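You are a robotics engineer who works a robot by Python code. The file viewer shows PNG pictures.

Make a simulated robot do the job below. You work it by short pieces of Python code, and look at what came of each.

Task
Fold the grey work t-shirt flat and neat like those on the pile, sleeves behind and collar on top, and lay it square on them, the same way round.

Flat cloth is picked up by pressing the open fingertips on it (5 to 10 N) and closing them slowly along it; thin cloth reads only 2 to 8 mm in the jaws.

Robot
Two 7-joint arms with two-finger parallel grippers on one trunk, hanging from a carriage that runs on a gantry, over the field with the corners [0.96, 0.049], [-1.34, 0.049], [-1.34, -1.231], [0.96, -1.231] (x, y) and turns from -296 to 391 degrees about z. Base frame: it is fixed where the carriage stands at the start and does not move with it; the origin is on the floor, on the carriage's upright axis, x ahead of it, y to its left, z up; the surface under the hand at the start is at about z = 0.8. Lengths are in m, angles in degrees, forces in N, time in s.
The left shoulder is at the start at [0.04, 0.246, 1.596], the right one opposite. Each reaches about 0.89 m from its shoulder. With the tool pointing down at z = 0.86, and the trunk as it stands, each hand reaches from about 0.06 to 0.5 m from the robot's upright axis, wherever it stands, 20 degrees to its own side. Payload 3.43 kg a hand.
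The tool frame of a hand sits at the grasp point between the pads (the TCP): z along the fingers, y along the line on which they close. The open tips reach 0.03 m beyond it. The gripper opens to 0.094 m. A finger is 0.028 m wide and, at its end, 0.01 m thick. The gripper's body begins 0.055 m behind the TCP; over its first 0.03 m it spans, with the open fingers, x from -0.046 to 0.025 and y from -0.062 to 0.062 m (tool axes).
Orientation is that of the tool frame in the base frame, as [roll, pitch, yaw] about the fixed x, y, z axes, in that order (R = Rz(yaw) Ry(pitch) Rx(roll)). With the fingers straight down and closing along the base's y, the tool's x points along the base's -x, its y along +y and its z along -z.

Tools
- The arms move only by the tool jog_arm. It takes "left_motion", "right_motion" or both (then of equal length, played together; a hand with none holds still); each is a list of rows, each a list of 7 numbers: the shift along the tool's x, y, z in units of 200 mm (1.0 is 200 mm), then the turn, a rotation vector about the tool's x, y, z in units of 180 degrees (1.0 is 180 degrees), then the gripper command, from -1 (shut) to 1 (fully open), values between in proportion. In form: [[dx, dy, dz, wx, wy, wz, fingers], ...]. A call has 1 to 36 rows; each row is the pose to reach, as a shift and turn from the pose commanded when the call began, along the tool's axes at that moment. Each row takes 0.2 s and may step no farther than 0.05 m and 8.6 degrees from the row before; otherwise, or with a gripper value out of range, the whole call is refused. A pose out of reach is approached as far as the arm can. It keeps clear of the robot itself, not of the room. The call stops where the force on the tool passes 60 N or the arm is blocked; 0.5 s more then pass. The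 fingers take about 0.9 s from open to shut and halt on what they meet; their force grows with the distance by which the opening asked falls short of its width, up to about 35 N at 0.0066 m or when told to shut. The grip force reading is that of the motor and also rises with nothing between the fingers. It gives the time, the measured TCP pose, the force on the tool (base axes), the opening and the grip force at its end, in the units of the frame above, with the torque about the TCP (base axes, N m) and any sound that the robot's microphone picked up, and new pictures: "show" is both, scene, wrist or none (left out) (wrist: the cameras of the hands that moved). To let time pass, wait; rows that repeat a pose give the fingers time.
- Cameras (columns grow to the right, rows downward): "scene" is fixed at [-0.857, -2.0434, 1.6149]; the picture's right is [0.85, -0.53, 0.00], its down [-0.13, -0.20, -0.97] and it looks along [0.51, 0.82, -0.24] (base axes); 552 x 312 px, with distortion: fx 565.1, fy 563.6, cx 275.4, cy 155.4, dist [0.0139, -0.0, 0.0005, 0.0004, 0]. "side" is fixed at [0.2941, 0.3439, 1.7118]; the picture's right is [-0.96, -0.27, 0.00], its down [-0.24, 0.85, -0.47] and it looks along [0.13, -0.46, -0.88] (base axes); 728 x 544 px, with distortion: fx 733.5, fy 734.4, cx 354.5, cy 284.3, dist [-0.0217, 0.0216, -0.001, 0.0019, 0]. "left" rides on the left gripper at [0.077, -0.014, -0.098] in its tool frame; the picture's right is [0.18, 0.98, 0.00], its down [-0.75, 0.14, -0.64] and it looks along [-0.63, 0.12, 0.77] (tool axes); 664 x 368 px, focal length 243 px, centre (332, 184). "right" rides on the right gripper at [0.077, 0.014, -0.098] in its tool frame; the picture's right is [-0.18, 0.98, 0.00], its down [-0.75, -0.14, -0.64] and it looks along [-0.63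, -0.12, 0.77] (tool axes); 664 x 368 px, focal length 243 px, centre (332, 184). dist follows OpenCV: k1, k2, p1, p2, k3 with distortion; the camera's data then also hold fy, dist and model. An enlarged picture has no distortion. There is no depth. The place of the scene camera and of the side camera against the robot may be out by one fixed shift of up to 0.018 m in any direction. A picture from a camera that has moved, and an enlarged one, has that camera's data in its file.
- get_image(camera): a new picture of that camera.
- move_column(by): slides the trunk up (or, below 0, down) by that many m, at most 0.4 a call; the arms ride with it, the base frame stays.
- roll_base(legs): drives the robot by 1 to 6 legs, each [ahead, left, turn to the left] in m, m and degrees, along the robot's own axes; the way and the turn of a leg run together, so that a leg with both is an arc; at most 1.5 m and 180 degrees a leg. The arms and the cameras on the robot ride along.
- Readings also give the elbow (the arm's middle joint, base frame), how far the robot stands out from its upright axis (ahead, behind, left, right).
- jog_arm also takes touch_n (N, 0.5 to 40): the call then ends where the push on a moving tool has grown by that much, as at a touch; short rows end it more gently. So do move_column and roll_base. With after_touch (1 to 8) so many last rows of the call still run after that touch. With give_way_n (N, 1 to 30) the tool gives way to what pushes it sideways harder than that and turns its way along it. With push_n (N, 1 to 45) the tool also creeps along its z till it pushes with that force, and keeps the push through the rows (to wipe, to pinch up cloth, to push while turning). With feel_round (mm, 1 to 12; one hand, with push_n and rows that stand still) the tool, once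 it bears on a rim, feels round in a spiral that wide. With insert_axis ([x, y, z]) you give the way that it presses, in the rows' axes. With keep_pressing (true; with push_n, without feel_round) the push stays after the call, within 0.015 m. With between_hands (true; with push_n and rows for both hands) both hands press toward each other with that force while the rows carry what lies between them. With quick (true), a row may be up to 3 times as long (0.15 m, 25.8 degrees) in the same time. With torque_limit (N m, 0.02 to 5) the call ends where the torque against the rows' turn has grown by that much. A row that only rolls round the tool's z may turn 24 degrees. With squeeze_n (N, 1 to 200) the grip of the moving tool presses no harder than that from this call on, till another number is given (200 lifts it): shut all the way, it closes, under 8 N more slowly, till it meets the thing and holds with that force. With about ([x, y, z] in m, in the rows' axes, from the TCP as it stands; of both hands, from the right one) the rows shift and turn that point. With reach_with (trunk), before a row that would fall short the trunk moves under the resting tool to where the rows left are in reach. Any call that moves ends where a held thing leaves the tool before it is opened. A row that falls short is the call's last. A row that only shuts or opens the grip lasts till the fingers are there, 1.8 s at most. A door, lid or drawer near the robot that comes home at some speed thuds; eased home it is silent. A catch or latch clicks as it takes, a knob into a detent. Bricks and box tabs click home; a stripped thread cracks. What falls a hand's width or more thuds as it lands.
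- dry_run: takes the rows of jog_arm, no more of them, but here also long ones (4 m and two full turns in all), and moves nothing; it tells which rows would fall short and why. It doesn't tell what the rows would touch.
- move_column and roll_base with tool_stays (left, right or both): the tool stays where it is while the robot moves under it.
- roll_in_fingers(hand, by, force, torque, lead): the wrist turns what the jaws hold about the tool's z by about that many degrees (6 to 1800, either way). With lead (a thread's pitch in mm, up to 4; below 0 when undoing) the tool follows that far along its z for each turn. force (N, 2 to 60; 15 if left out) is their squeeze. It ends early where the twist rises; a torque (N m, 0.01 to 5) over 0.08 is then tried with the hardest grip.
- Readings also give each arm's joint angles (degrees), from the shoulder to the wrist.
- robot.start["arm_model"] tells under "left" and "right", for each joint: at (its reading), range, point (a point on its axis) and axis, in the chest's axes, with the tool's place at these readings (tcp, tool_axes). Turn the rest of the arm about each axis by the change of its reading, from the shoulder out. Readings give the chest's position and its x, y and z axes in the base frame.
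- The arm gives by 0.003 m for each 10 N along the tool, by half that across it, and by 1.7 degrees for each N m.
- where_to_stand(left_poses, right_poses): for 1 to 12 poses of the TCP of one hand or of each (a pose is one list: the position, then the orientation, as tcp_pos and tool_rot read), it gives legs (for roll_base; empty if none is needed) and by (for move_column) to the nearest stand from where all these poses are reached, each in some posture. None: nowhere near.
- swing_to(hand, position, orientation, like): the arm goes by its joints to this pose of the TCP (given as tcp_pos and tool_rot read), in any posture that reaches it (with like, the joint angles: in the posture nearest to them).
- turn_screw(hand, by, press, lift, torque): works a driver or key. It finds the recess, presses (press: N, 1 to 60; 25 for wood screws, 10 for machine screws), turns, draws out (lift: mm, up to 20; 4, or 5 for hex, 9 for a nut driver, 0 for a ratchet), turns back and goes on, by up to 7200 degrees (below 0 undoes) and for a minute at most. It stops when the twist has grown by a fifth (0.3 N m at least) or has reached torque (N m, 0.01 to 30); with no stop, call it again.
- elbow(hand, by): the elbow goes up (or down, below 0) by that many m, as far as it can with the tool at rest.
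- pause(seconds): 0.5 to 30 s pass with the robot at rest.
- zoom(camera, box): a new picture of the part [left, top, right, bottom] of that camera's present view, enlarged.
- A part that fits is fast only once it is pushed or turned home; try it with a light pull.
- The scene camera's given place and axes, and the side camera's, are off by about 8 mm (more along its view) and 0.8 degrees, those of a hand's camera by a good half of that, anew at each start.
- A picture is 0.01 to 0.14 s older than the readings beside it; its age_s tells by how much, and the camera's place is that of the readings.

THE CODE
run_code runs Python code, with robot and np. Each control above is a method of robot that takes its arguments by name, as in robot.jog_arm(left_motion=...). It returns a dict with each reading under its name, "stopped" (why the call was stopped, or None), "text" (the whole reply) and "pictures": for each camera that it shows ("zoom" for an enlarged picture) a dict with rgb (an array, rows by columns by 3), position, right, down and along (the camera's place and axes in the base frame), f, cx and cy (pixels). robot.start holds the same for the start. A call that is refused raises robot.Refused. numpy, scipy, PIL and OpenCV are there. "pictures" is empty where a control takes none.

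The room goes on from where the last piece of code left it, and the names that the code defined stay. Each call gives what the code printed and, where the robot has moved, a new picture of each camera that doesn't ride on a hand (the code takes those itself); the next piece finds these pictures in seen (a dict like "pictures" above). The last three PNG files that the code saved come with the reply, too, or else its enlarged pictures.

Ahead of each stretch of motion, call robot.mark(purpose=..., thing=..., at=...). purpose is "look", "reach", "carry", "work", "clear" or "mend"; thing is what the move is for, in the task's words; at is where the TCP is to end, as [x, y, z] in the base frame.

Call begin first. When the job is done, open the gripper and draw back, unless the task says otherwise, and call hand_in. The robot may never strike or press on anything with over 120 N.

Request:
begin()

```text
The code runs in /workdir/runs/start0.
clock: 0.0
left_tcp_pos: [0.5285, 0.4036, 1.1283]
left_tool_rot: [-180.0, 0.0, 180.0]
left_force: [0.0, 0.0, 0.0]
left_torque: [0.0, 0.0, 0.0]
left_opening: 0.0941
left_finger_force: 0.0
left_joint angles: [20.2, 6.9, 14.5, 77.9, 7.7, -99.3, -23.7]
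left_elbow: [0.184, 0.294, 1.291]
right_tcp_pos: [0.6011, -0.091, 1.119]
right_tool_rot: [180.0, 0.0, 180.0]
right_force: [0.0, 0.0, 0.0]
right_torque: [0.0, 0.0, 0.0]
right_opening: 0.0941
right_finger_force: 0.0
right_joint angles: [34.2, -9.6, -13.9, 55.0, 10.1, -90.4, 6.7]
right_elbow: [0.2521, -0.182, 1.338]
trunk travel left (down, up): [-0.749, 0.032]
robot x, y, heading: [0.0007, 0.0031, -0.0]
stands out: [0.65, 0.09, 0.46, 0.31]
chest position: [0.0, -0.0, 1.5956]
chest axes: [[1.0, 0.0, 0.0], [0.0, 1.0, 0.0], [0.0, 0.0, 1.0]]
at 0 s; pictures: scene, side
```

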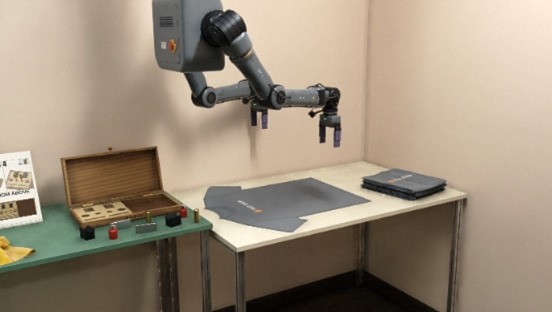

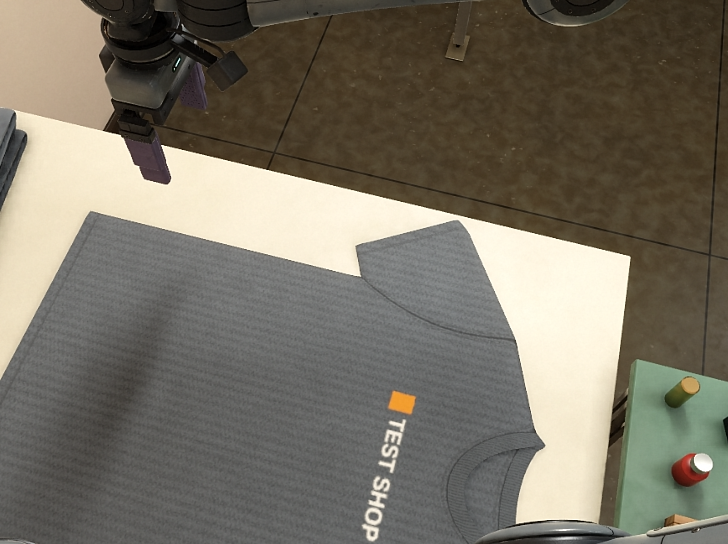

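```python
from PIL import Image
import cv2, os
print(robot.start.keys())
print(robot.start['arm_model'])
def save(p,name,scale=1):
    im=Image.fromarray(np.asarray(p['rgb']).astype(np.uint8))
    if scale!=1: im=im.resize((int(im.width*scale),int(im.height*scale)),Image.LANCZOS)
    im.save(name)
P0={}
for c in ['scene','side','left','right']:
    r=robot.get_image(camera=c)
    P0[c]=r['pictures'][c]
    print(c,{k:v for k,v in P0[c].items() if k!='rgb'})
save(P0['left'],'l.png',1.6);save(P0['right'],'r.png',1.6)
z=robot.zoom(camera='scene',box=[180,140,480,290]); Z0=z['pictures']['zoom']; save(Z0,'z.png'); print({k:v for k,v in Z0.items() if k!='rgb'},Z0['rgb'].shape)
```

```text
dict_keys(['stopped', 'text', 'clock', 'left_tcp_pos', 'left_tool_rot', 'left_force', 'left_torque', 'left_opening', 'left_finger_force', 'left_joint angles', 'left_elbow', 'right_tcp_pos', 'right_tool_rot', 'right_force', 'right_torque', 'right_opening', 'right_finger_force', 'right_joint angles', 'right_elbow', 'trunk travel left (down, up)', 'robot x, y, heading', 'stands out', 'chest position', 'chest axes', 'pictures', 'arm_model'])
{'left': {'at': [20.23, 6.87, 14.54, 77.91, 7.74, -99.27, -23.65], 'range': [[-66.0, 170.0], [-23.0, 147.0], [-147.0, 147.0], [2.0, 144.0], [-84.0, 84.0], [-115.0, 115.0], [-172.0, 172.0]], 'point': [[0.04, 0.1732, 0.0], [0.04, 0.2462, 0.0], [0.0749, 0.2583, -0.0947], [0.1844, 0.2945, -0.3043], [0.4578, 0.3726, -0.2899], [0.5285, 0.4035, -0.2773], [0.5285, 0.4035, -0.3323]], 'axis': [[0.0, -1.0, 0.0], [0.9383, 0.0, 0.3458], [-0.3433, -0.1196, 0.9316], [0.2756, -0.961, -0.0218], [-0.1477, -0.0647, 0.9869], [0.401, -0.9161, -0.0001], [-0.0001, -0.0001, 1.0]], 'slides': [False, False, False, False, False, False, False], 'tcp': [0.5285, 0.4036, -0.4673], 'tool_axes':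 [[-1.0, 0.0002, -0.0001], [0.0002, 1.0, 0.0001], [0.0001, 0.0001, -1.0]]}, 'right': {'at': [34.23, -9.6, -13.91, 55.03, 10.12, -90.41, 6.7], 'range': [[-66.0, 170.0], [-23.0, 147.0], [-147.0, 147.0], [2.0, 144.0], [-84.0, 84.0], [-115.0, 115.0], [-172.0, 172.0]], 'point': [[0.04, -0.1732, 0.0], [0.04, -0.2462, 0.0], [0.0964, -0.2292, -0.0828], [0.2523, -0.1822, -0.2581], [0.5234, -0.1002, -0.2872], [0.601, -0.091, -0.2866], [0.6011, -0.091, -0.3416]], 'axis': [[0.0, -1.0, 0.0], [-0.8268, 0.0, -0.5625], [0.5546, 0.1668, -0.8152], [0.2898, -0.9571, 0.0013], [0.0075, 0.0009, -1.0], [0.1172, -0.9931, 0.0], [0.0004, 0.0001, -1.0]], 'slides': [False, False, False, False, False, False, False], 'tcp': [0.6011, -0.091, -0.4766], 'tool_axes': [[-1.0, -0.0004, -0.0004], [-0.0004, 1.0, 0.0001], [0.0004, 0.0001, -1.0]]}}
scene {'position': array([-0.857 , -2.0434,  1.6149]), 'right': array([ 0.8488, -0.5287,  0.    ]), 'down': array([-0.1264, -0.203 , -0.971 ]), 'along': array([ 0.5134,  0.8242, -0.2391]), 'f': 565.1, 'cx': 275.4, 'cy': 155.4, 'fy': 563.6, 'dist': array([ 0.0139, -0.    ,  0.0005,  0.0004,  0.    ]), 'model': 'radial', 'age_s': 0.119}
side {'position': array([0.2941, 0.3439, 1.7118]), 'right': array([-0.9629, -0.2698,  0.    ]), 'down': array([-0.2375,  0.8477, -0.4743]), 'along': array([ 0.128 , -0.4568, -0.8803]), 'f': 733.5, 'cx': 354.5, 'cy': 284.3, 'fy': 734.4, 'dist': array([-0.0217,  0.0216, -0.001 ,  0.0019,  0.    ]), 'model': 'radial', 'age_s': 0.103}
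left {'position': array([0.4513, 0.3888, 1.2269]), 'right': array([-1.838e-01,  9.829e-01, -1.000e-04]), 'down': array([0.7534, 0.1409, 0.6424]), 'along': array([ 0.6314,  0.118 , -0.7664]), 'f': 242.9, 'cx': 332.0, 'cy': 184.0, 'age_s': 0.134}
right {'position': array([ 0.5239, -0.0768,  1.2166]), 'right': array([1.838e-01, 9.830e-01, 2.000e-04]), 'down': array([ 0.7531, -0.1409,  0.6426]), 'along': array([ 0.6317, -0.118 , -0.7662]), 'f': 242.9, 'cx': 332.0, 'cy': 184.0, 'age_s': 0.113}
{'position': array([-0.857 , -2.0434,  1.6149]), 'right': array([ 0.8488, -0.5287,  0.    ]), 'down': array([-0.1264, -0.203 , -0.971 ]), 'along': array([ 0.5134,  0.8242, -0.2391]), 'f': 1041.4, 'cx': 175.7, 'cy': 47.2, 'age_s': 0.119} (315, 552, 3)
at 0 s; pictures: l.png, r.png, z.png
```

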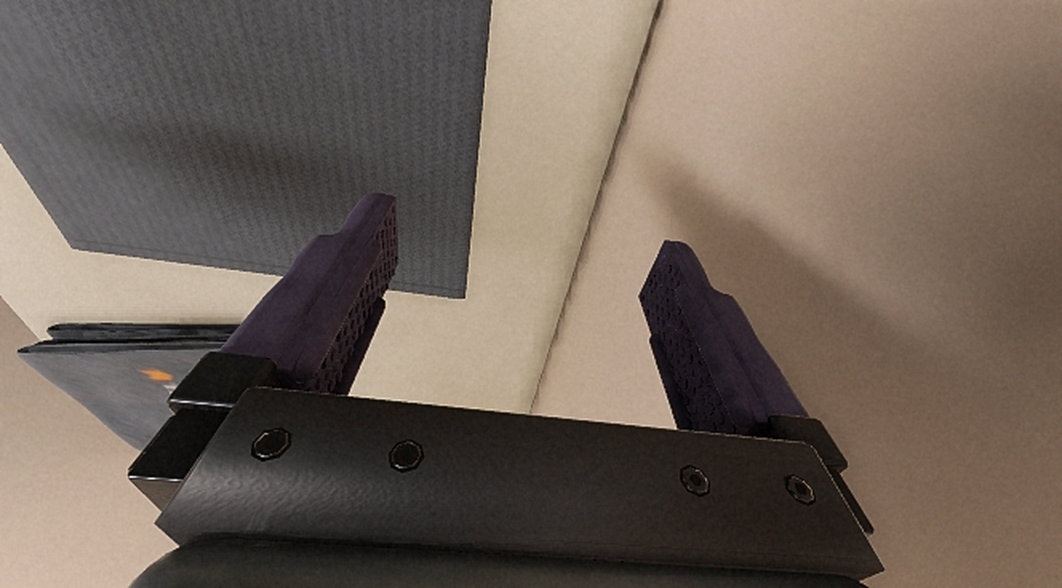

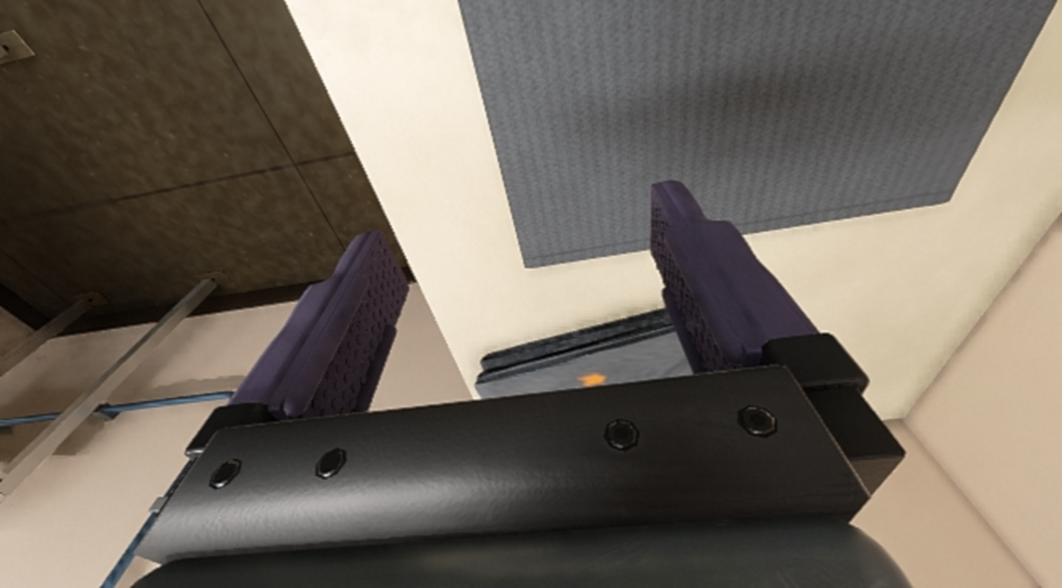

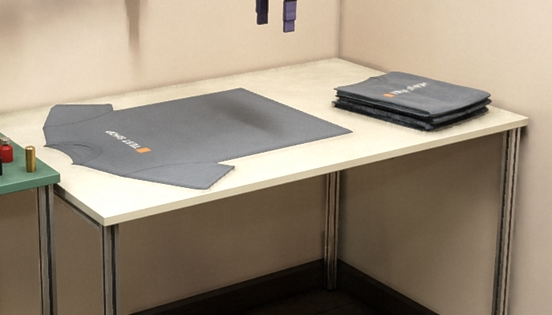

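```python
z=robot.zoom(camera='scene',box=[355,155,455,211]); Z1=z['pictures']['zoom']; save(Z1,'z1.png',2); print({k:v for k,v in Z1.items() if k!='rgb'},Z1['rgb'].shape)
z=robot.zoom(camera='scene',box=[195,170,315,238]); Z2=z['pictures']['zoom']; save(Z2,'z2.png',2); print({k:v for k,v in Z2.items() if k!='rgb'},Z2['rgb'].shape)
z=robot.zoom(camera='scene',box=[280,160,400,228]); Z3=z['pictures']['zoom']; save(Z3,'z3.png',2); print({k:v for k,v in Z3.items() if k!='rgb'},Z3['rgb'].shape)
```

```text
{'position': array([-0.857 , -2.0434,  1.6149]), 'right': array([ 0.8488, -0.5287,  0.    ]), 'down': array([-0.1264, -0.203 , -0.971 ]), 'along': array([ 0.5134,  0.8242, -0.2391]), 'f': 3128.5, 'cx': -440.4, 'cy': 4.2, 'age_s': 0.119} (315, 552, 3)
{'position': array([-0.857 , -2.0434,  1.6149]), 'right': array([ 0.8488, -0.5287,  0.    ]), 'down': array([-0.1264, -0.203 , -0.971 ]), 'along': array([ 0.5134,  0.8242, -0.2391]), 'f': 2600.4, 'cx': 369.6, 'cy': -66.9, 'age_s': 0.119} (315, 552, 3)
{'position': array([-0.857 , -2.0434,  1.6149]), 'right': array([ 0.8488, -0.5287,  0.    ]), 'down': array([-0.1264, -0.203 , -0.971 ]), 'along': array([ 0.5134,  0.8242, -0.2391]), 'f': 2602.2, 'cx': -21.2, 'cy': -21.0, 'age_s': 0.119} (315, 552, 3)
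at 0 s; pictures: z1.png, z2.png, z3.png
```

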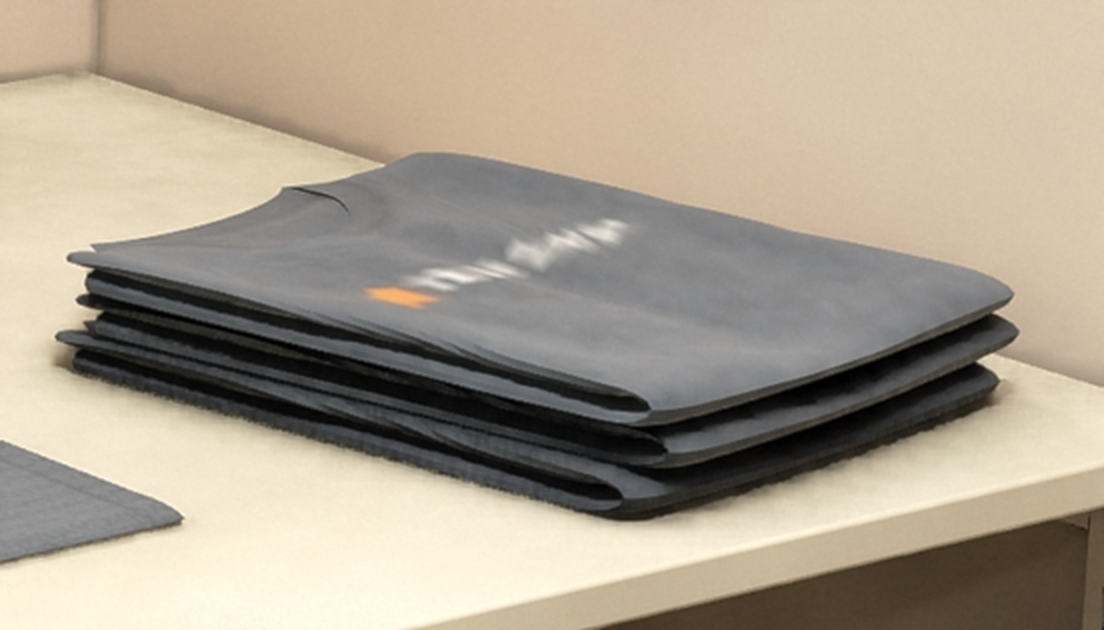

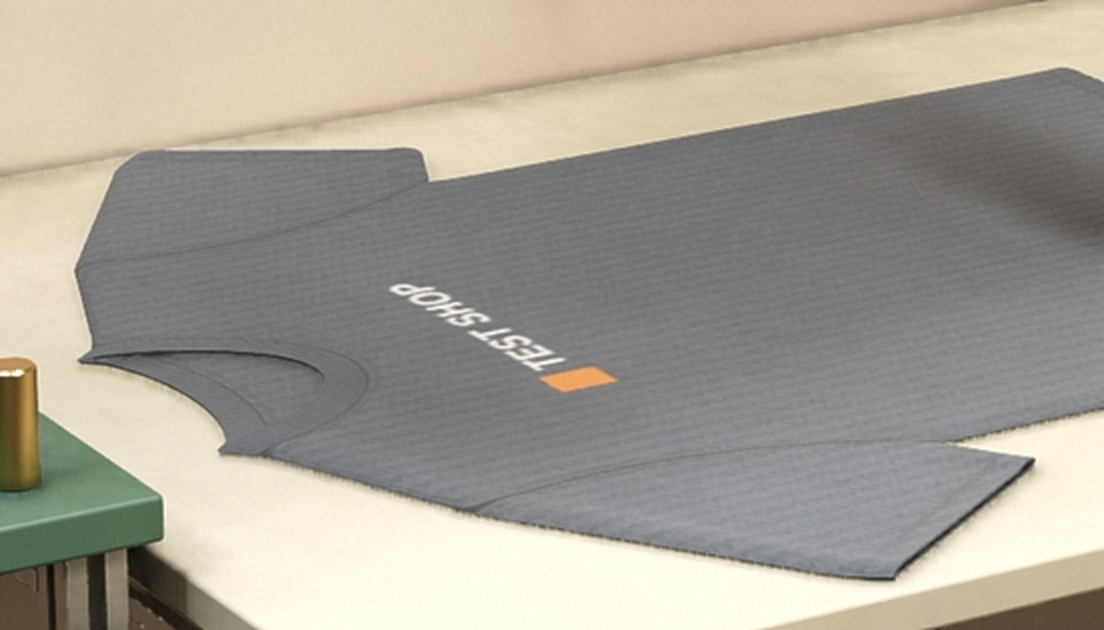

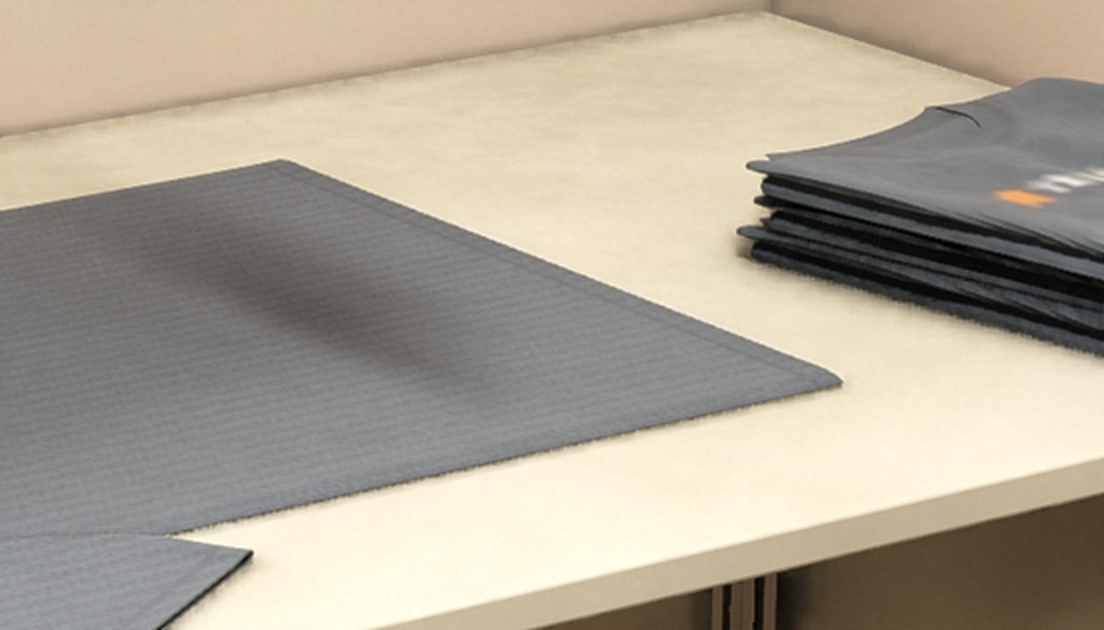

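```python
from PIL import ImageDraw
def proj(p,X):
    X=np.asarray(X,float); d=X-np.asarray(p['position'])
    x=d@np.asarray(p['right']); y=d@np.asarray(p['down']); z=d@np.asarray(p['along'])
    z=np.where(z<1e-3,np.nan,z)
    x=x/z;y=y/z
    if 'dist' in p and p['dist'] is not None:
        k1,k2,p1,p2,k3=p['dist']; r2=x*x+y*y; s=1+k1*r2+k2*r2*r2+k3*r2**3
        x,y=x*s+2*p1*x*y+p2*(r2+2*x*x), y*s+p1*(r2+2*y*y)+2*p2*x*y
    return np.stack([p['f']*x+p['cx'],p.get('fy',p['f'])*y+p['cy']],-1)
def ray(p,u,v):
    x=(u-p['cx'])/p['f']; y=(v-p['cy'])/p.get('fy',p['f'])
    if 'dist' in p and p['dist'] is not None:
        q=cv2.undistortPoints(np.array([[[x,y]]],float),np.eye(3),np.array(p['dist'],float)); x,y=q[0,0]
    d=x*np.asarray(p['right'])+y*np.asarray(p['down'])+np.asarray(p['along'])
    return np.asarray(p['position']),d/np.linalg.norm(d)
def hit(p,u,v,z=0.8):
    o,d=ray(p,u,v); return o+d*(z-o[2])/d[2]
def tri(obs):
    A=np.zeros((3,3));b=np.zeros(3)
    for p,u,v in obs:
        o,d=ray(p,u,v); M=np.eye(3)-np.outer(d,d); A+=M;b+=M@o
    X=np.linalg.solve(A,b); return X,[np.round(proj(p,X)-[u,v],1) for p,u,v in obs]
def ortho(p,name,z=0.8,xr=(-0.2,1.25),yr=(-0.45,0.5),s=800,grid=0.1):
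    W=int((xr[1]-xr[0])*s);H=int((yr[1]-yr[0])*s)
    xs=xr[0]+np.arange(W)/s; ys=yr[1]-np.arange(H)/s
    X,Y=np.meshgrid(xs,ys); uv=proj(p,np.stack([X,Y,np.full_like(X,z)],-1))
    uv=np.nan_to_num(uv,nan=-10).astype(np.float32)
    im=cv2.remap(np.asarray(p['rgb']).astype(np.uint8),uv[...,0],uv[...,1],cv2.INTER_CUBIC)
    if name is None: return im
    I=Image.fromarray(im); D=ImageDraw.Draw(I,'RGBA')
    for x in np.arange(np.ceil(xr[0]/grid)*grid,xr[1],grid):
        u=(x-xr[0])*s; D.line([(u,0),(u,H)],fill=(0,255,255,70)); D.text((u+2,2),f'{x:.2f}',fill=(255,0,0,255))
    for y in np.arange(np.ceil(yr[0]/grid)*grid,yr[1],grid):
        v=(yr[1]-y)*s; D.line([(0,v),(W,v)],fill=(0,255,255,70)); D.text((2,v+2),f'{y:.2f}',fill=(255,0,0,255))
    I.save(name)
ortho(P0['side'],'o1.png');ortho(Z0,'o2.png');ortho(P0['right'],'o3.png')
```

```text
at 0 s; pictures: o1.png, o2.png, o3.png
```

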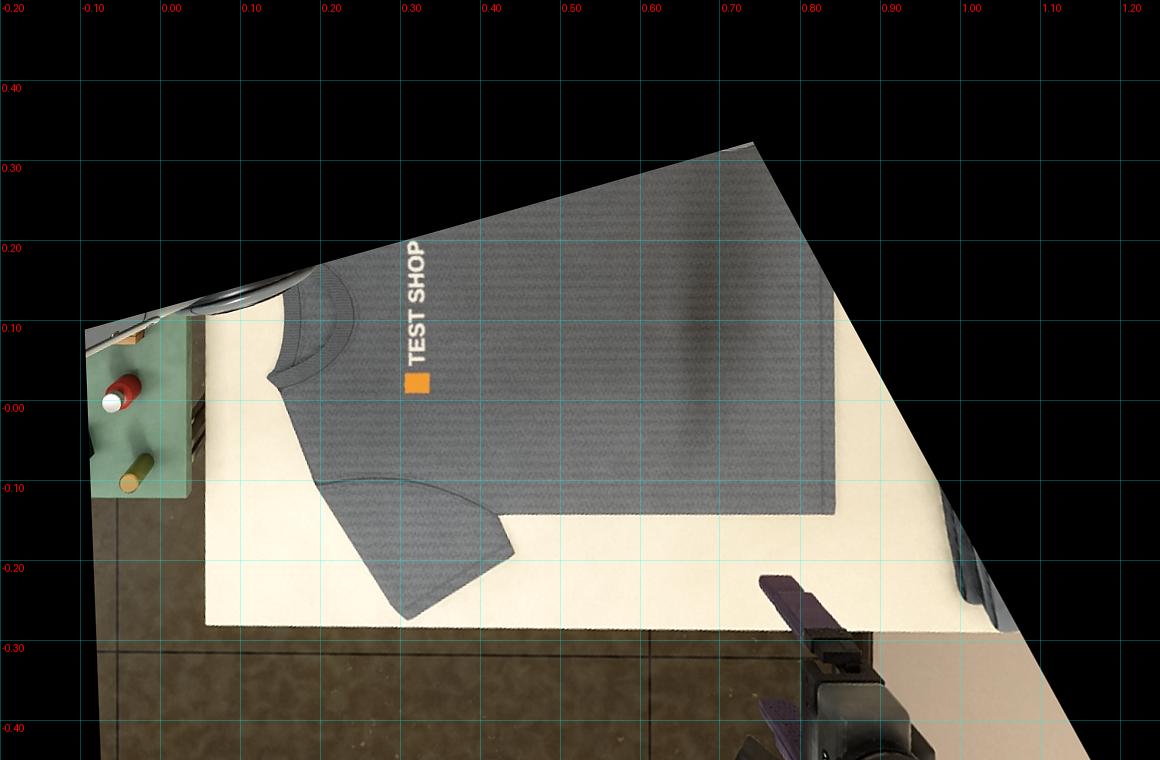

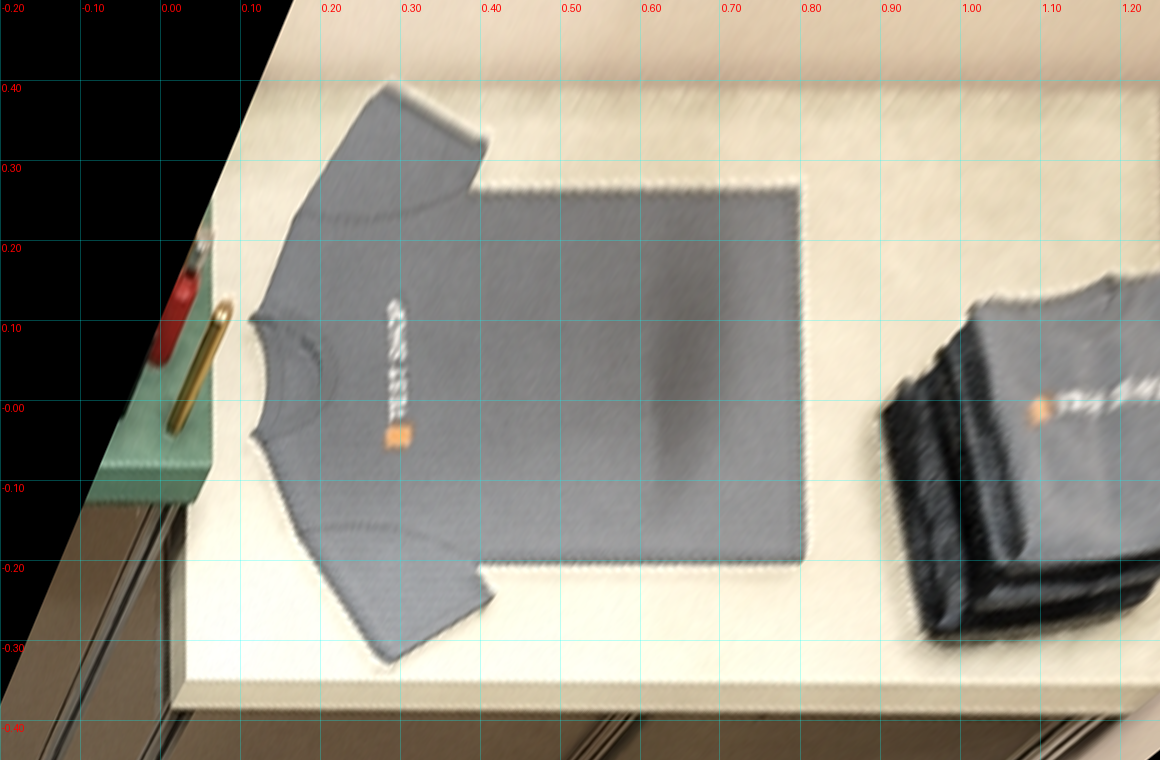

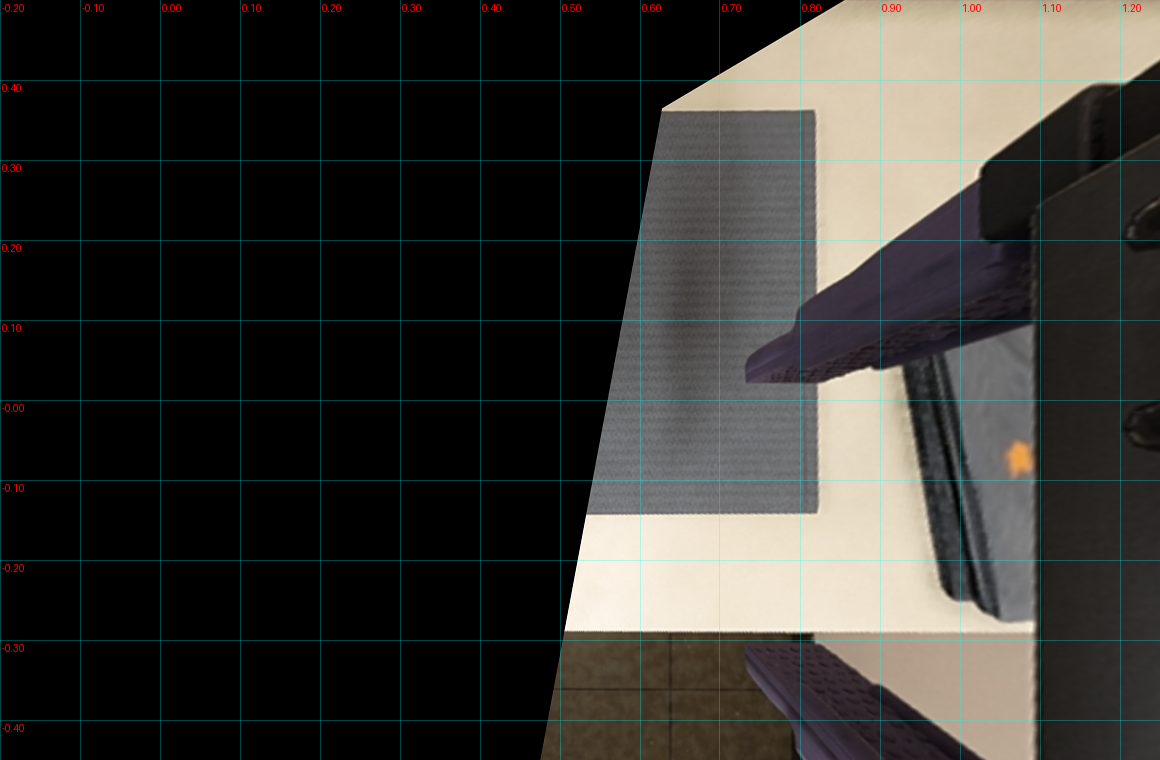

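```python
def zoom(c,box):
    return robot.zoom(camera=c,box=[int(b) for b in box])['pictures']['zoom']
def tile(c,pts,name,hw=20,size=330,cols=4,base=None):
    # enlarged tiles round given pixels, with ticks in the camera's own pixels
    base=base or robot.get_image(camera=c)['pictures'][c]
    rows=(len(pts)+cols-1)//cols
    T=Image.new('RGB',(cols*size,rows*size)); 
    for i,(u,v) in enumerate(pts):
        H,W=base['rgb'].shape[:2]
        l=min(max(u-3*hw,0),W-6*hw); t=min(max(v-2*hw,0),H-4*hw)
        zz=zoom(c,[l,t,l+6*hw,t+4*hw])
        g=np.linspace(-hw,hw,size); U,V=np.meshgrid(u+g,v+g)
        x=(U-base['cx'])/base['f']; y=(V-base['cy'])/base.get('fy',base['f'])
        if 'dist' in base:
            q=cv2.undistortPoints(np.stack([x,y],-1).reshape(-1,1,2),np.eye(3),np.array(base['dist'],float)).reshape(size,size,2); x,y=q[...,0],q[...,1]
        im=cv2.remap(zz['rgb'].astype(np.uint8),(x*zz['f']+zz['cx']).astype(np.float32),(y*zz['f']+zz['cy']).astype(np.float32),cv2.INTER_CUBIC)
        I=Image.fromarray(im); D=ImageDraw.Draw(I,'RGBA'); st=5 if hw<=20 else 10
        for a in range(int(np.ceil((u-hw)/st))*st,int(u+hw)+1,st):
            px=(a-u+hw)/(2*hw)*(size-1); D.line([(px,0),(px,size)],fill=(0,255,255,50)); D.text((px+1,0),str(a),fill=(255,0,0,255))
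        for a in range(int(np.ceil((v-hw)/st))*st,int(v+hw)+1,st):
            px=(a-v+hw)/(2*hw)*(size-1); D.line([(0,px),(size,px)],fill=(0,255,255,50)); D.text((0,px+1),str(a),fill=(255,0,0,255))
        T.paste(I,((i%cols)*size,(i//cols)*size))
    T.save(name)
tile('side',[(91,211),(357,245),(460,221),(630,256),(543,445),(403,402),(158,178),(195,102)],'t1.png',base=P0['side'])
tile('right',[(329,167),(594,125),(565,262),(371,237)],'t2.png',base=P0['right'])
tile('left',[(45,155),(291,186),(97,234),(20,215)],'t3.png',base=P0['left'])
```

```text
at 0 s; pictures: t1.png, t2.png, t3.png
```

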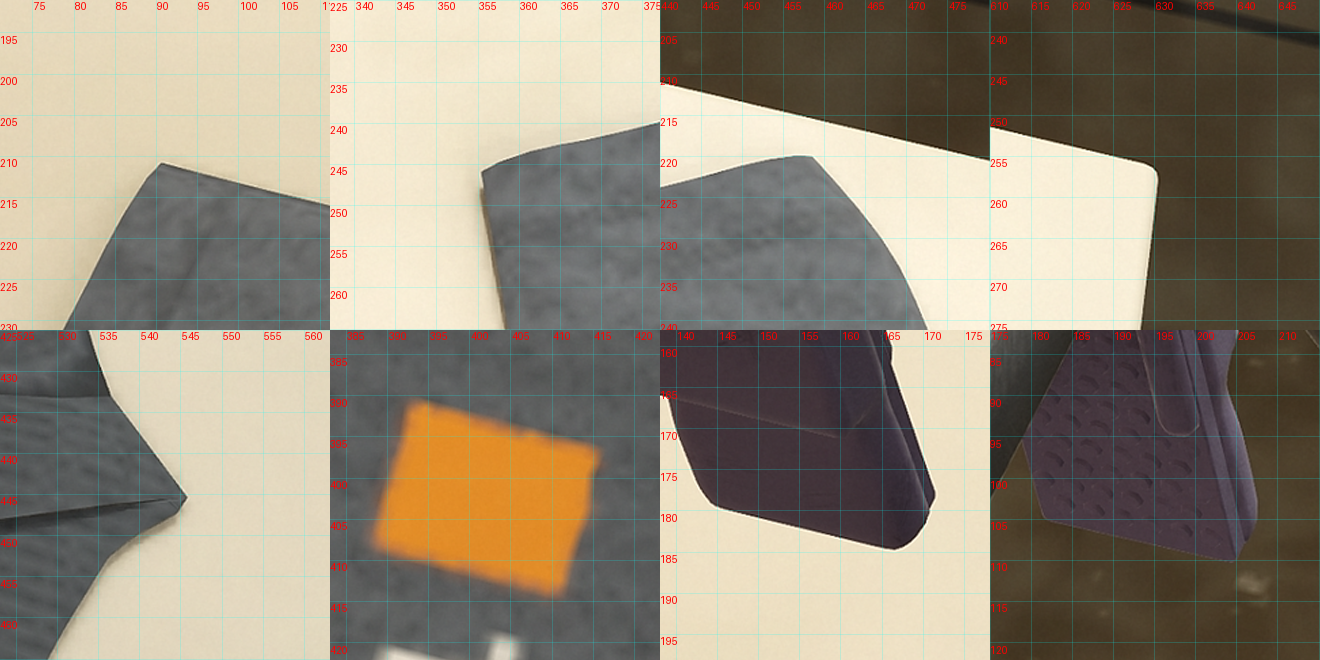

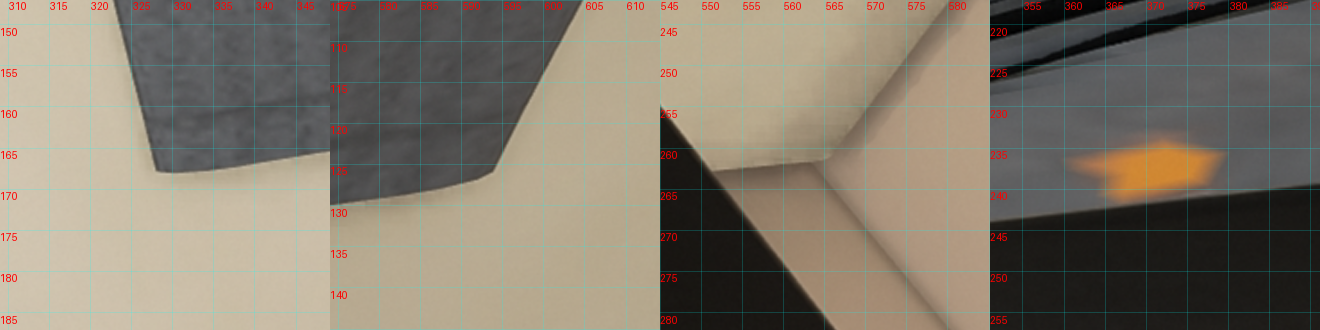

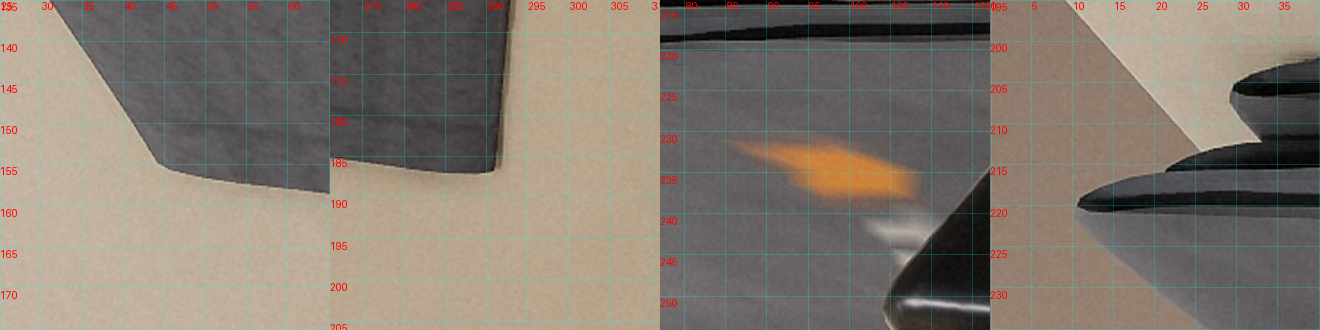

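```python
def zpix(zz,u,v,base): # pixel of an enlarged picture -> pixel of the camera
    o,d=ray(zz,u,v); return proj(base,o+d)
S=P0['scene']
for n,zz,u,v in [('hemN',Z3,842,382),('hemF',Z3,283,159),('slvN_in',Z2,1035,459),('slvN_tip',Z2,893,579),('colN',Z2,219,451),('colF',Z2,79,360),('sq',Z2,578,379),('tabFF',Z3,765,11),('psq',Z1,402,297),('slvF_in',Z2,418,149),('slvF_tip',Z2,135,151),('shF',Z2,75,270),('shN',Z2,470,511),('apF',Z2,428,181),('apN',Z2,950,441)]:
    print(n,zpix(zz,u/2,v/2,S).round(1))
tile('scene',[(237,248),(467,193),(322,138),(337,142),(254,122),(265,124),(363,162),(371,201)],'t1.png',hw=12,base=S)
```

```text
hemN [371.5 201.3]
hemF [310.7 177.2]
slvN_in [307.6 219.6]
slvN_tip [292.1 232.7]
colN [218.9 218.8]
colF [203.7 208.9]
sq [257.9 211. ]
tabFF [363.1 161.1]
psq [391.4 181.4]
slvF_in [240.5 186. ]
slvF_tip [209.8 186.2]
shF [203.2 199.2]
shN [246.2 225.3]
apF [241.6 189.5]
apN [298.3 217.7]
at 0 s; pictures: t1.png
```

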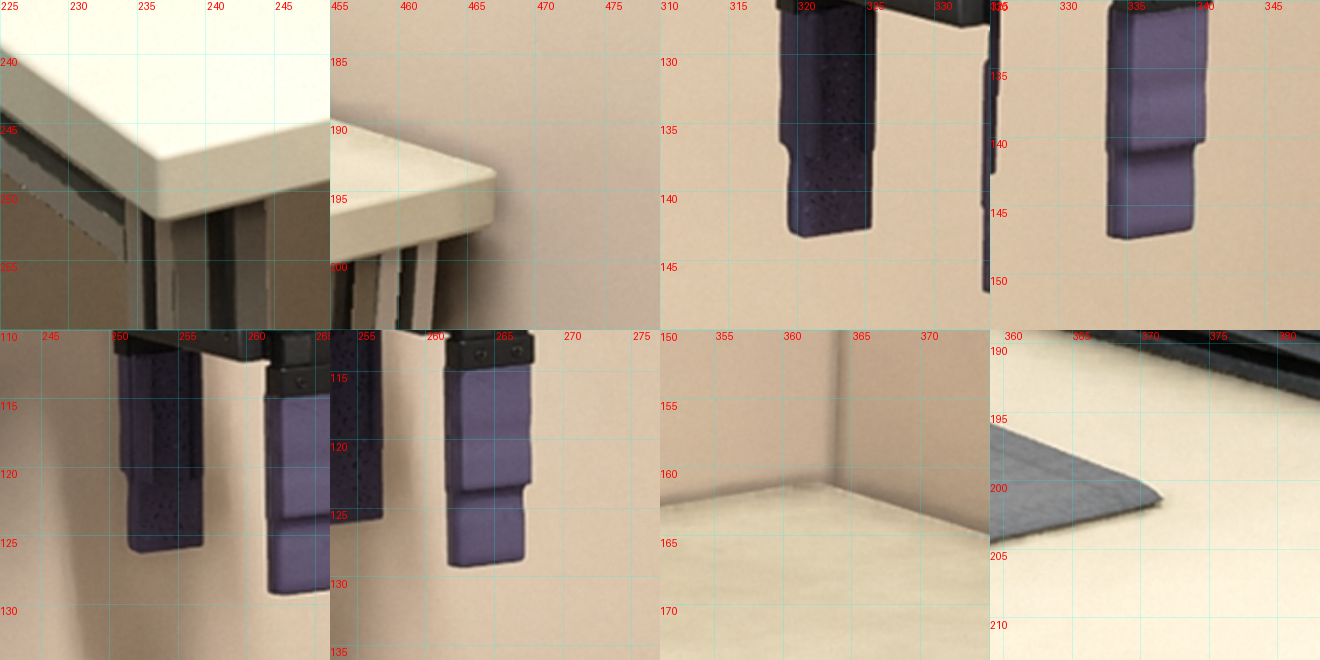

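```python
from scipy.optimize import least_squares
from scipy.spatial.transform import Rotation as Rot
def corr(p,c):
    q=dict(p); R=Rot.from_rotvec(c[3:6]).as_matrix()
    A=np.stack([p['right'],p['down'],p['along']],1)
    q['position']=np.asarray(p['position'])+A@c[:3]
    B=A@R; q['right'],q['down'],q['along']=B.T
    return q
OBS={ # name: {cam:(u,v)}
'hemN':{'scene':(371.5,201.3),'side':(90.7,210.9),'right':(328,167.8),'left':(44.3,154.9)},
'hemF':{'scene':(310.7,177.2),'right':(593.8,125.9),'left':(291,186.7)},
'slvN_in':{'scene':(307.6,219.6),'side':(355.4,245.9)},
'slvN_tip':{'scene':(292.1,232.5),'side':(458.4,220)},
'colN':{'scene':(218.9,218.8),'side':(545.7,445.3)},
'sq':{'scene':(257.9,211.0),'side':(402.0,402.5)},
'tabFF':{'scene':(363.1,161.1),'right':(565,261.3)},
'tabNN':{'scene':(236.7,247.6),'side':(630.6,256.3)},
'psq':{'scene':(391.4,181.4),'right':(371.5,237.7),'left':(98.5,234.8)},
'shN':{'scene':(246.2,225.3),'side':(516,341)},
}
FIX=[('scene',(323.0,143.0),(0.6011,-0.044,1.089)),('scene',(337.3,147.1),(0.6011,-0.148,1.089)),('scene',(254.5,126.0),(0.5285,0.4506,1.0983)),('scene',(264.8,129.1),(0.5285,0.3466,1.0983)),
('side',(155.5,181.5),(0.6011,-0.034,1.089)),('side',(193,107.5),(0.6011,-0.138,1.089))]
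cams=['scene','side','left','right']; names=list(OBS)
X0=np.array([tri([(P0[c],*uv) for c,uv in OBS[n].items()])[0] for n in names])
def res(x):
    C={c:x[6*i:6*i+6] for i,c in enumerate(cams)}; Q={c:corr(P0[c],C[c]) for c in cams}
    zt=x[24]; X=x[25:].reshape(-1,3); r=[]
    for n,Xn in zip(names,X):
        for c,uv in OBS[n].items(): r+=list((proj(Q[c],Xn)-uv)/({'scene':0.35,'side':0.8}.get(c,0.5)*(2 if n in('psq','shN') else 1)))
        if n.startswith('tab'): r.append((Xn[2]-zt)/0.001)
        elif n!='psq': r.append((Xn[2]-zt-0.003)/0.002)
    for c,uv,Xf in FIX: r+=list((proj(Q[c],Xf)-uv)/{'scene':0.4,'side':1.5}[c])
    for c in cams:
        r+=list(C[c][:3]/(0.012 if c in('scene','side') else 0.003)); r+=list(C[c][3:]/np.radians(0.6 if c in('scene','side') else 0.35))
    r.append((zt-0.8)/0.02)
    return np.array(r)
sol=least_squares(res,np.r_[np.zeros(24),0.8,X0.ravel()],x_scale=0.01)
CC={c:sol.x[6*i:6*i+6] for i,c in enumerate(cams)}
print(sol.cost,'table',sol.x[24]); 
for c in cams: print(c,CC[c][:3].round(4),np.degrees(CC[c][3:]).round(2))
for n,X in zip(names,sol.x[25:].reshape(-1,3)): print(n,X.round(4))
ZT=sol.x[24]
Sc=corr(S,CC['scene'])
for n,uv in dict(colF=(203.7,208.9),slvF_in=(240.5,186),slvF_tip=(209.8,186.2),shF=(203.2,199.2),apF=(241.6,189.5),tabNF=(467,193.7)).items(): print(n,hit(Sc,*uv,ZT+0.003).round(3))
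ortho(corr(P0['side'],CC['side']),'o1.png',z=ZT+0.003,xr=(0,1.4),yr=(-0.35,0.6));ortho(corr(Z0,CC['scene']),'o2.png',z=ZT+0.003,xr=(0,1.4),yr=(-0.35,0.6))
zp=sol.x[25:].reshape(-1,3)[names.index('psq')][2]
ortho(corr(Z1,CC['scene']),'o3.png',z=zp,xr=(0.8,1.4),yr=(-0.35,0.25),s=1400,grid=0.05)
```

```text
8.461334583811402 table 0.7998140263269536
scene [-0.0013 -0.0038 -0.001 ] [ 0.48 -0.7   0.2 ]
side [ 0.0052  0.0092 -0.0005] [ 0.16  0.63 -0.34]
left [ 0.0001 -0.0028  0.0002] [0.35 0.05 0.46]
right [ 0.0031 -0.0006  0.0032] [0.16 0.01 0.17]
hemN [ 0.8173 -0.136   0.8037]
hemF [0.8171 0.3627 0.8026]
slvN_in [ 0.4238 -0.1852  0.8042]
slvN_tip [ 0.29   -0.2715  0.8028]
colN [0.1146 0.0302 0.8024]
sq [0.3025 0.0254 0.8035]
tabFF [1.2972 0.4996 0.7998]
tabNN [ 0.037  -0.2821  0.7993]
psq [ 0.9965 -0.0688  0.8573]
shN [ 0.175  -0.1018  0.8027]
colF [0.113 0.184 0.803]
slvF_in [0.422 0.416 0.803]
slvF_tip [0.289 0.497 0.803]
shF [0.17  0.316 0.803]
apF [0.398 0.359 0.803]
tabNF [ 1.284 -0.286  0.803]
at 0 s; pictures: o1.png, o2.png, o3.png
```

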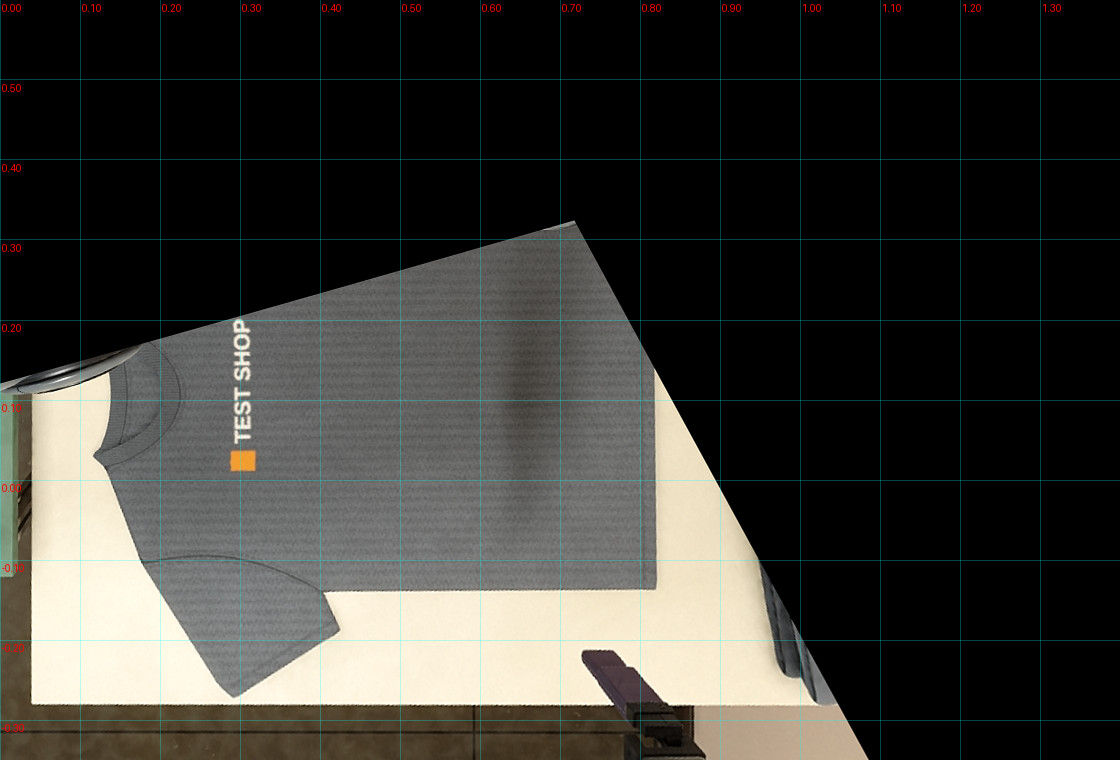

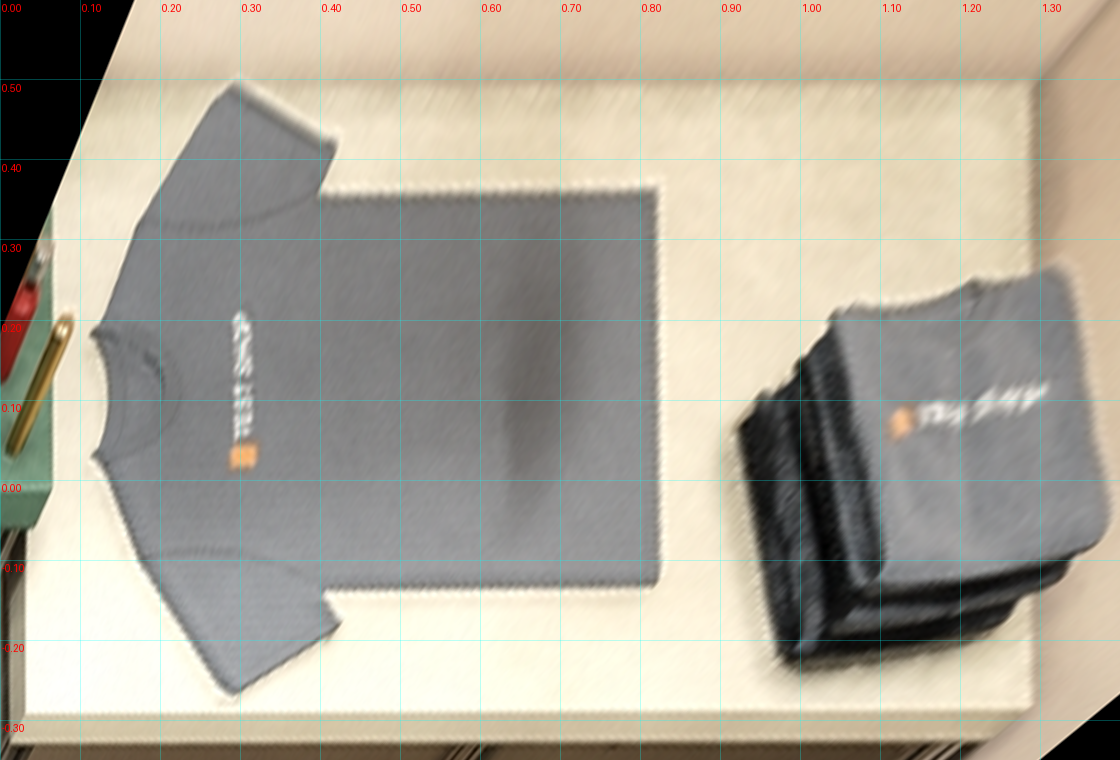

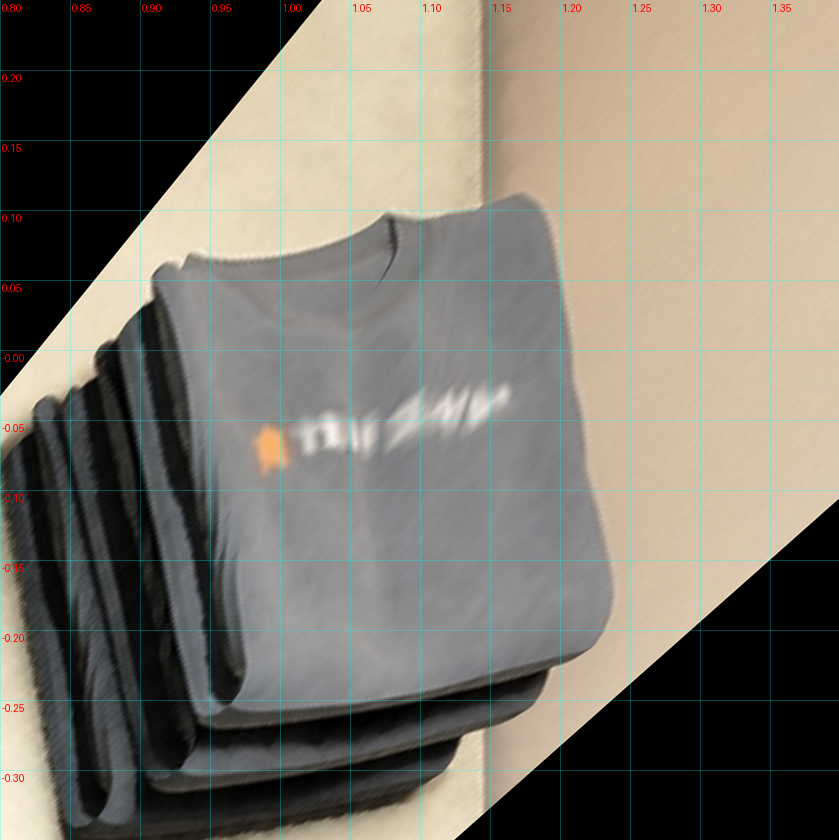

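```python
from scipy.spatial.transform import Slerp
ST=robot.start
def Rof(rpy): return Rot.from_euler('xyz',rpy,degrees=True)
def rpy(R): return R.as_euler('xyz',degrees=True)
def pose(h,st=None):
    st=st or ST; return np.array(st[h+'_tcp_pos'],float),Rof(st[h+'_tool_rot'])
def gcmd(w): return float(np.clip(w/0.094*2-1,-1,1))
def torows(start,path):
    p0,R0=start; rows=[]
    for p,R,w in path:
        rows.append([float(v) for v in np.r_[R0.inv().apply(np.asarray(p)-p0)/0.2,(R0.inv()*R).as_rotvec()/np.pi]]+[gcmd(w)])
    return rows
Rz=lambda a:Rot.from_euler('z',a,degrees=True)
Rx=lambda a:Rot.from_euler('x',a,degrees=True)
Ry=lambda a:Rot.from_euler('y',a,degrees=True)
RL=Rof([180,0,180]); RR=Rof([180,0,0])
def to_now(p,R,stand,dz=0):
    # a pose seen from a future stand, put to the present one
    x0,y0,h0=ST['robot x, y, heading']; T=Rz(h0-stand[2])
    q=T.apply(np.asarray(p)-[stand[0],stand[1],0])+[x0,y0,-dz]
    return q,T*R
def tcp_from_tip(tip,R): return np.asarray(tip)-R.apply([0,0,0.03])
def foldkeys(x,R0):
    K=[]
    for tip,tilt in [((x,-0.029,0.87),0),((x,-0.029,0.80),0),((x,0.22,1.04),0),((x,0.10,0.92),25),((x,0.0,0.81),40),((x,-0.04,0.87),30),((x,0.251,0.87),0),((x,0.251,0.80),0),((x,0.0,1.04),0),((x,0.12,0.92),-25),((x,0.222,0.81),-40),((x,0.26,0.87),-30)]:
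        R=Rx(tilt)*R0; K.append((tcp_from_tip(tip,R),R))
    return K
print((Rx(40)*RL).apply([0,0,1]))
for yr,dz in [(-0.12,-0.10),(-0.2,-0.15),(-0.25,-0.2)]:
    stand=(0.487,yr,90)
    L=[(*to_now(p,R,stand,dz),0.07) for p,R in foldkeys(0.182,RL)]
    Rr=[(*to_now(p,R,stand,dz),0.07) for p,R in foldkeys(0.795,RR)]
    r=robot.dry_run(left_motion=torows(pose('left'),L),right_motion=torows(pose('right'),Rr))
    print(yr,dz,r['text'])
print(r.keys())
```

```text
[ 6.16297582e-33  6.42787610e-01 -7.66044443e-01]
-0.12 -0.1 left hand would fall short: row 1, 2, 3, 4, 5, 6, 7, 9 (row 1: the arm would meet the robot's body; short by 0.135 m and 26.0 degrees; another posture of the arm reaches the last pose; with reach_with the robot looks for a place from which the rows are in reach)
right hand would fall short: row 9, 11 (row 9: joint 4 at its end (1 is at the shoulder); short by 0.02 m and 0.0 degrees; another posture of the arm reaches the last pose; with reach_with the robot looks for a place from which the rows are in reach)
-0.2 -0.15 left hand would fall short: row 1, 2, 3, 4, 5, 6, 7, 9, 10, 11, 12 (row 1: the arm would meet the robot's body; short by 0.023 m and 5.0 degrees; another posture of the arm reaches the last pose; with reach_with the robot looks for a place from which the rows are in reach)
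right hand would fall short: row 9, 11, 12 (row 9: joint 4 at its end (1 is at the shoulder); short by 0.019 m and 0.0 degrees; another posture of the arm reaches the last pose; with reach_with the robot looks for a place from which the rows are in reach)
-0.25 -0.2 left hand would fall short: row 3, 4, 5, 6, 7, 9, 10, 11, 12 (row 3: joint 6 at its end (1 is at the shoulder); short by 0.113 m and 0.0 degrees; another posture of the arm reaches the last pose; with reach_with the robot looks for a place from which the rows are in reach)
right hand would fall short: row 9, 11, 12 (row 9: joint 4, 5 at its end (1 is at the shoulder); short by 0.013 m and 0.0 degrees; another posture of the arm reaches the last pose; with reach_with the robot looks for a place from which the rows are in reach)
dict_keys(['stopped', 'text', 'left hand would fall short', 'right hand would fall short', 'pictures'])
at 0 s; pictures: scene, side
```

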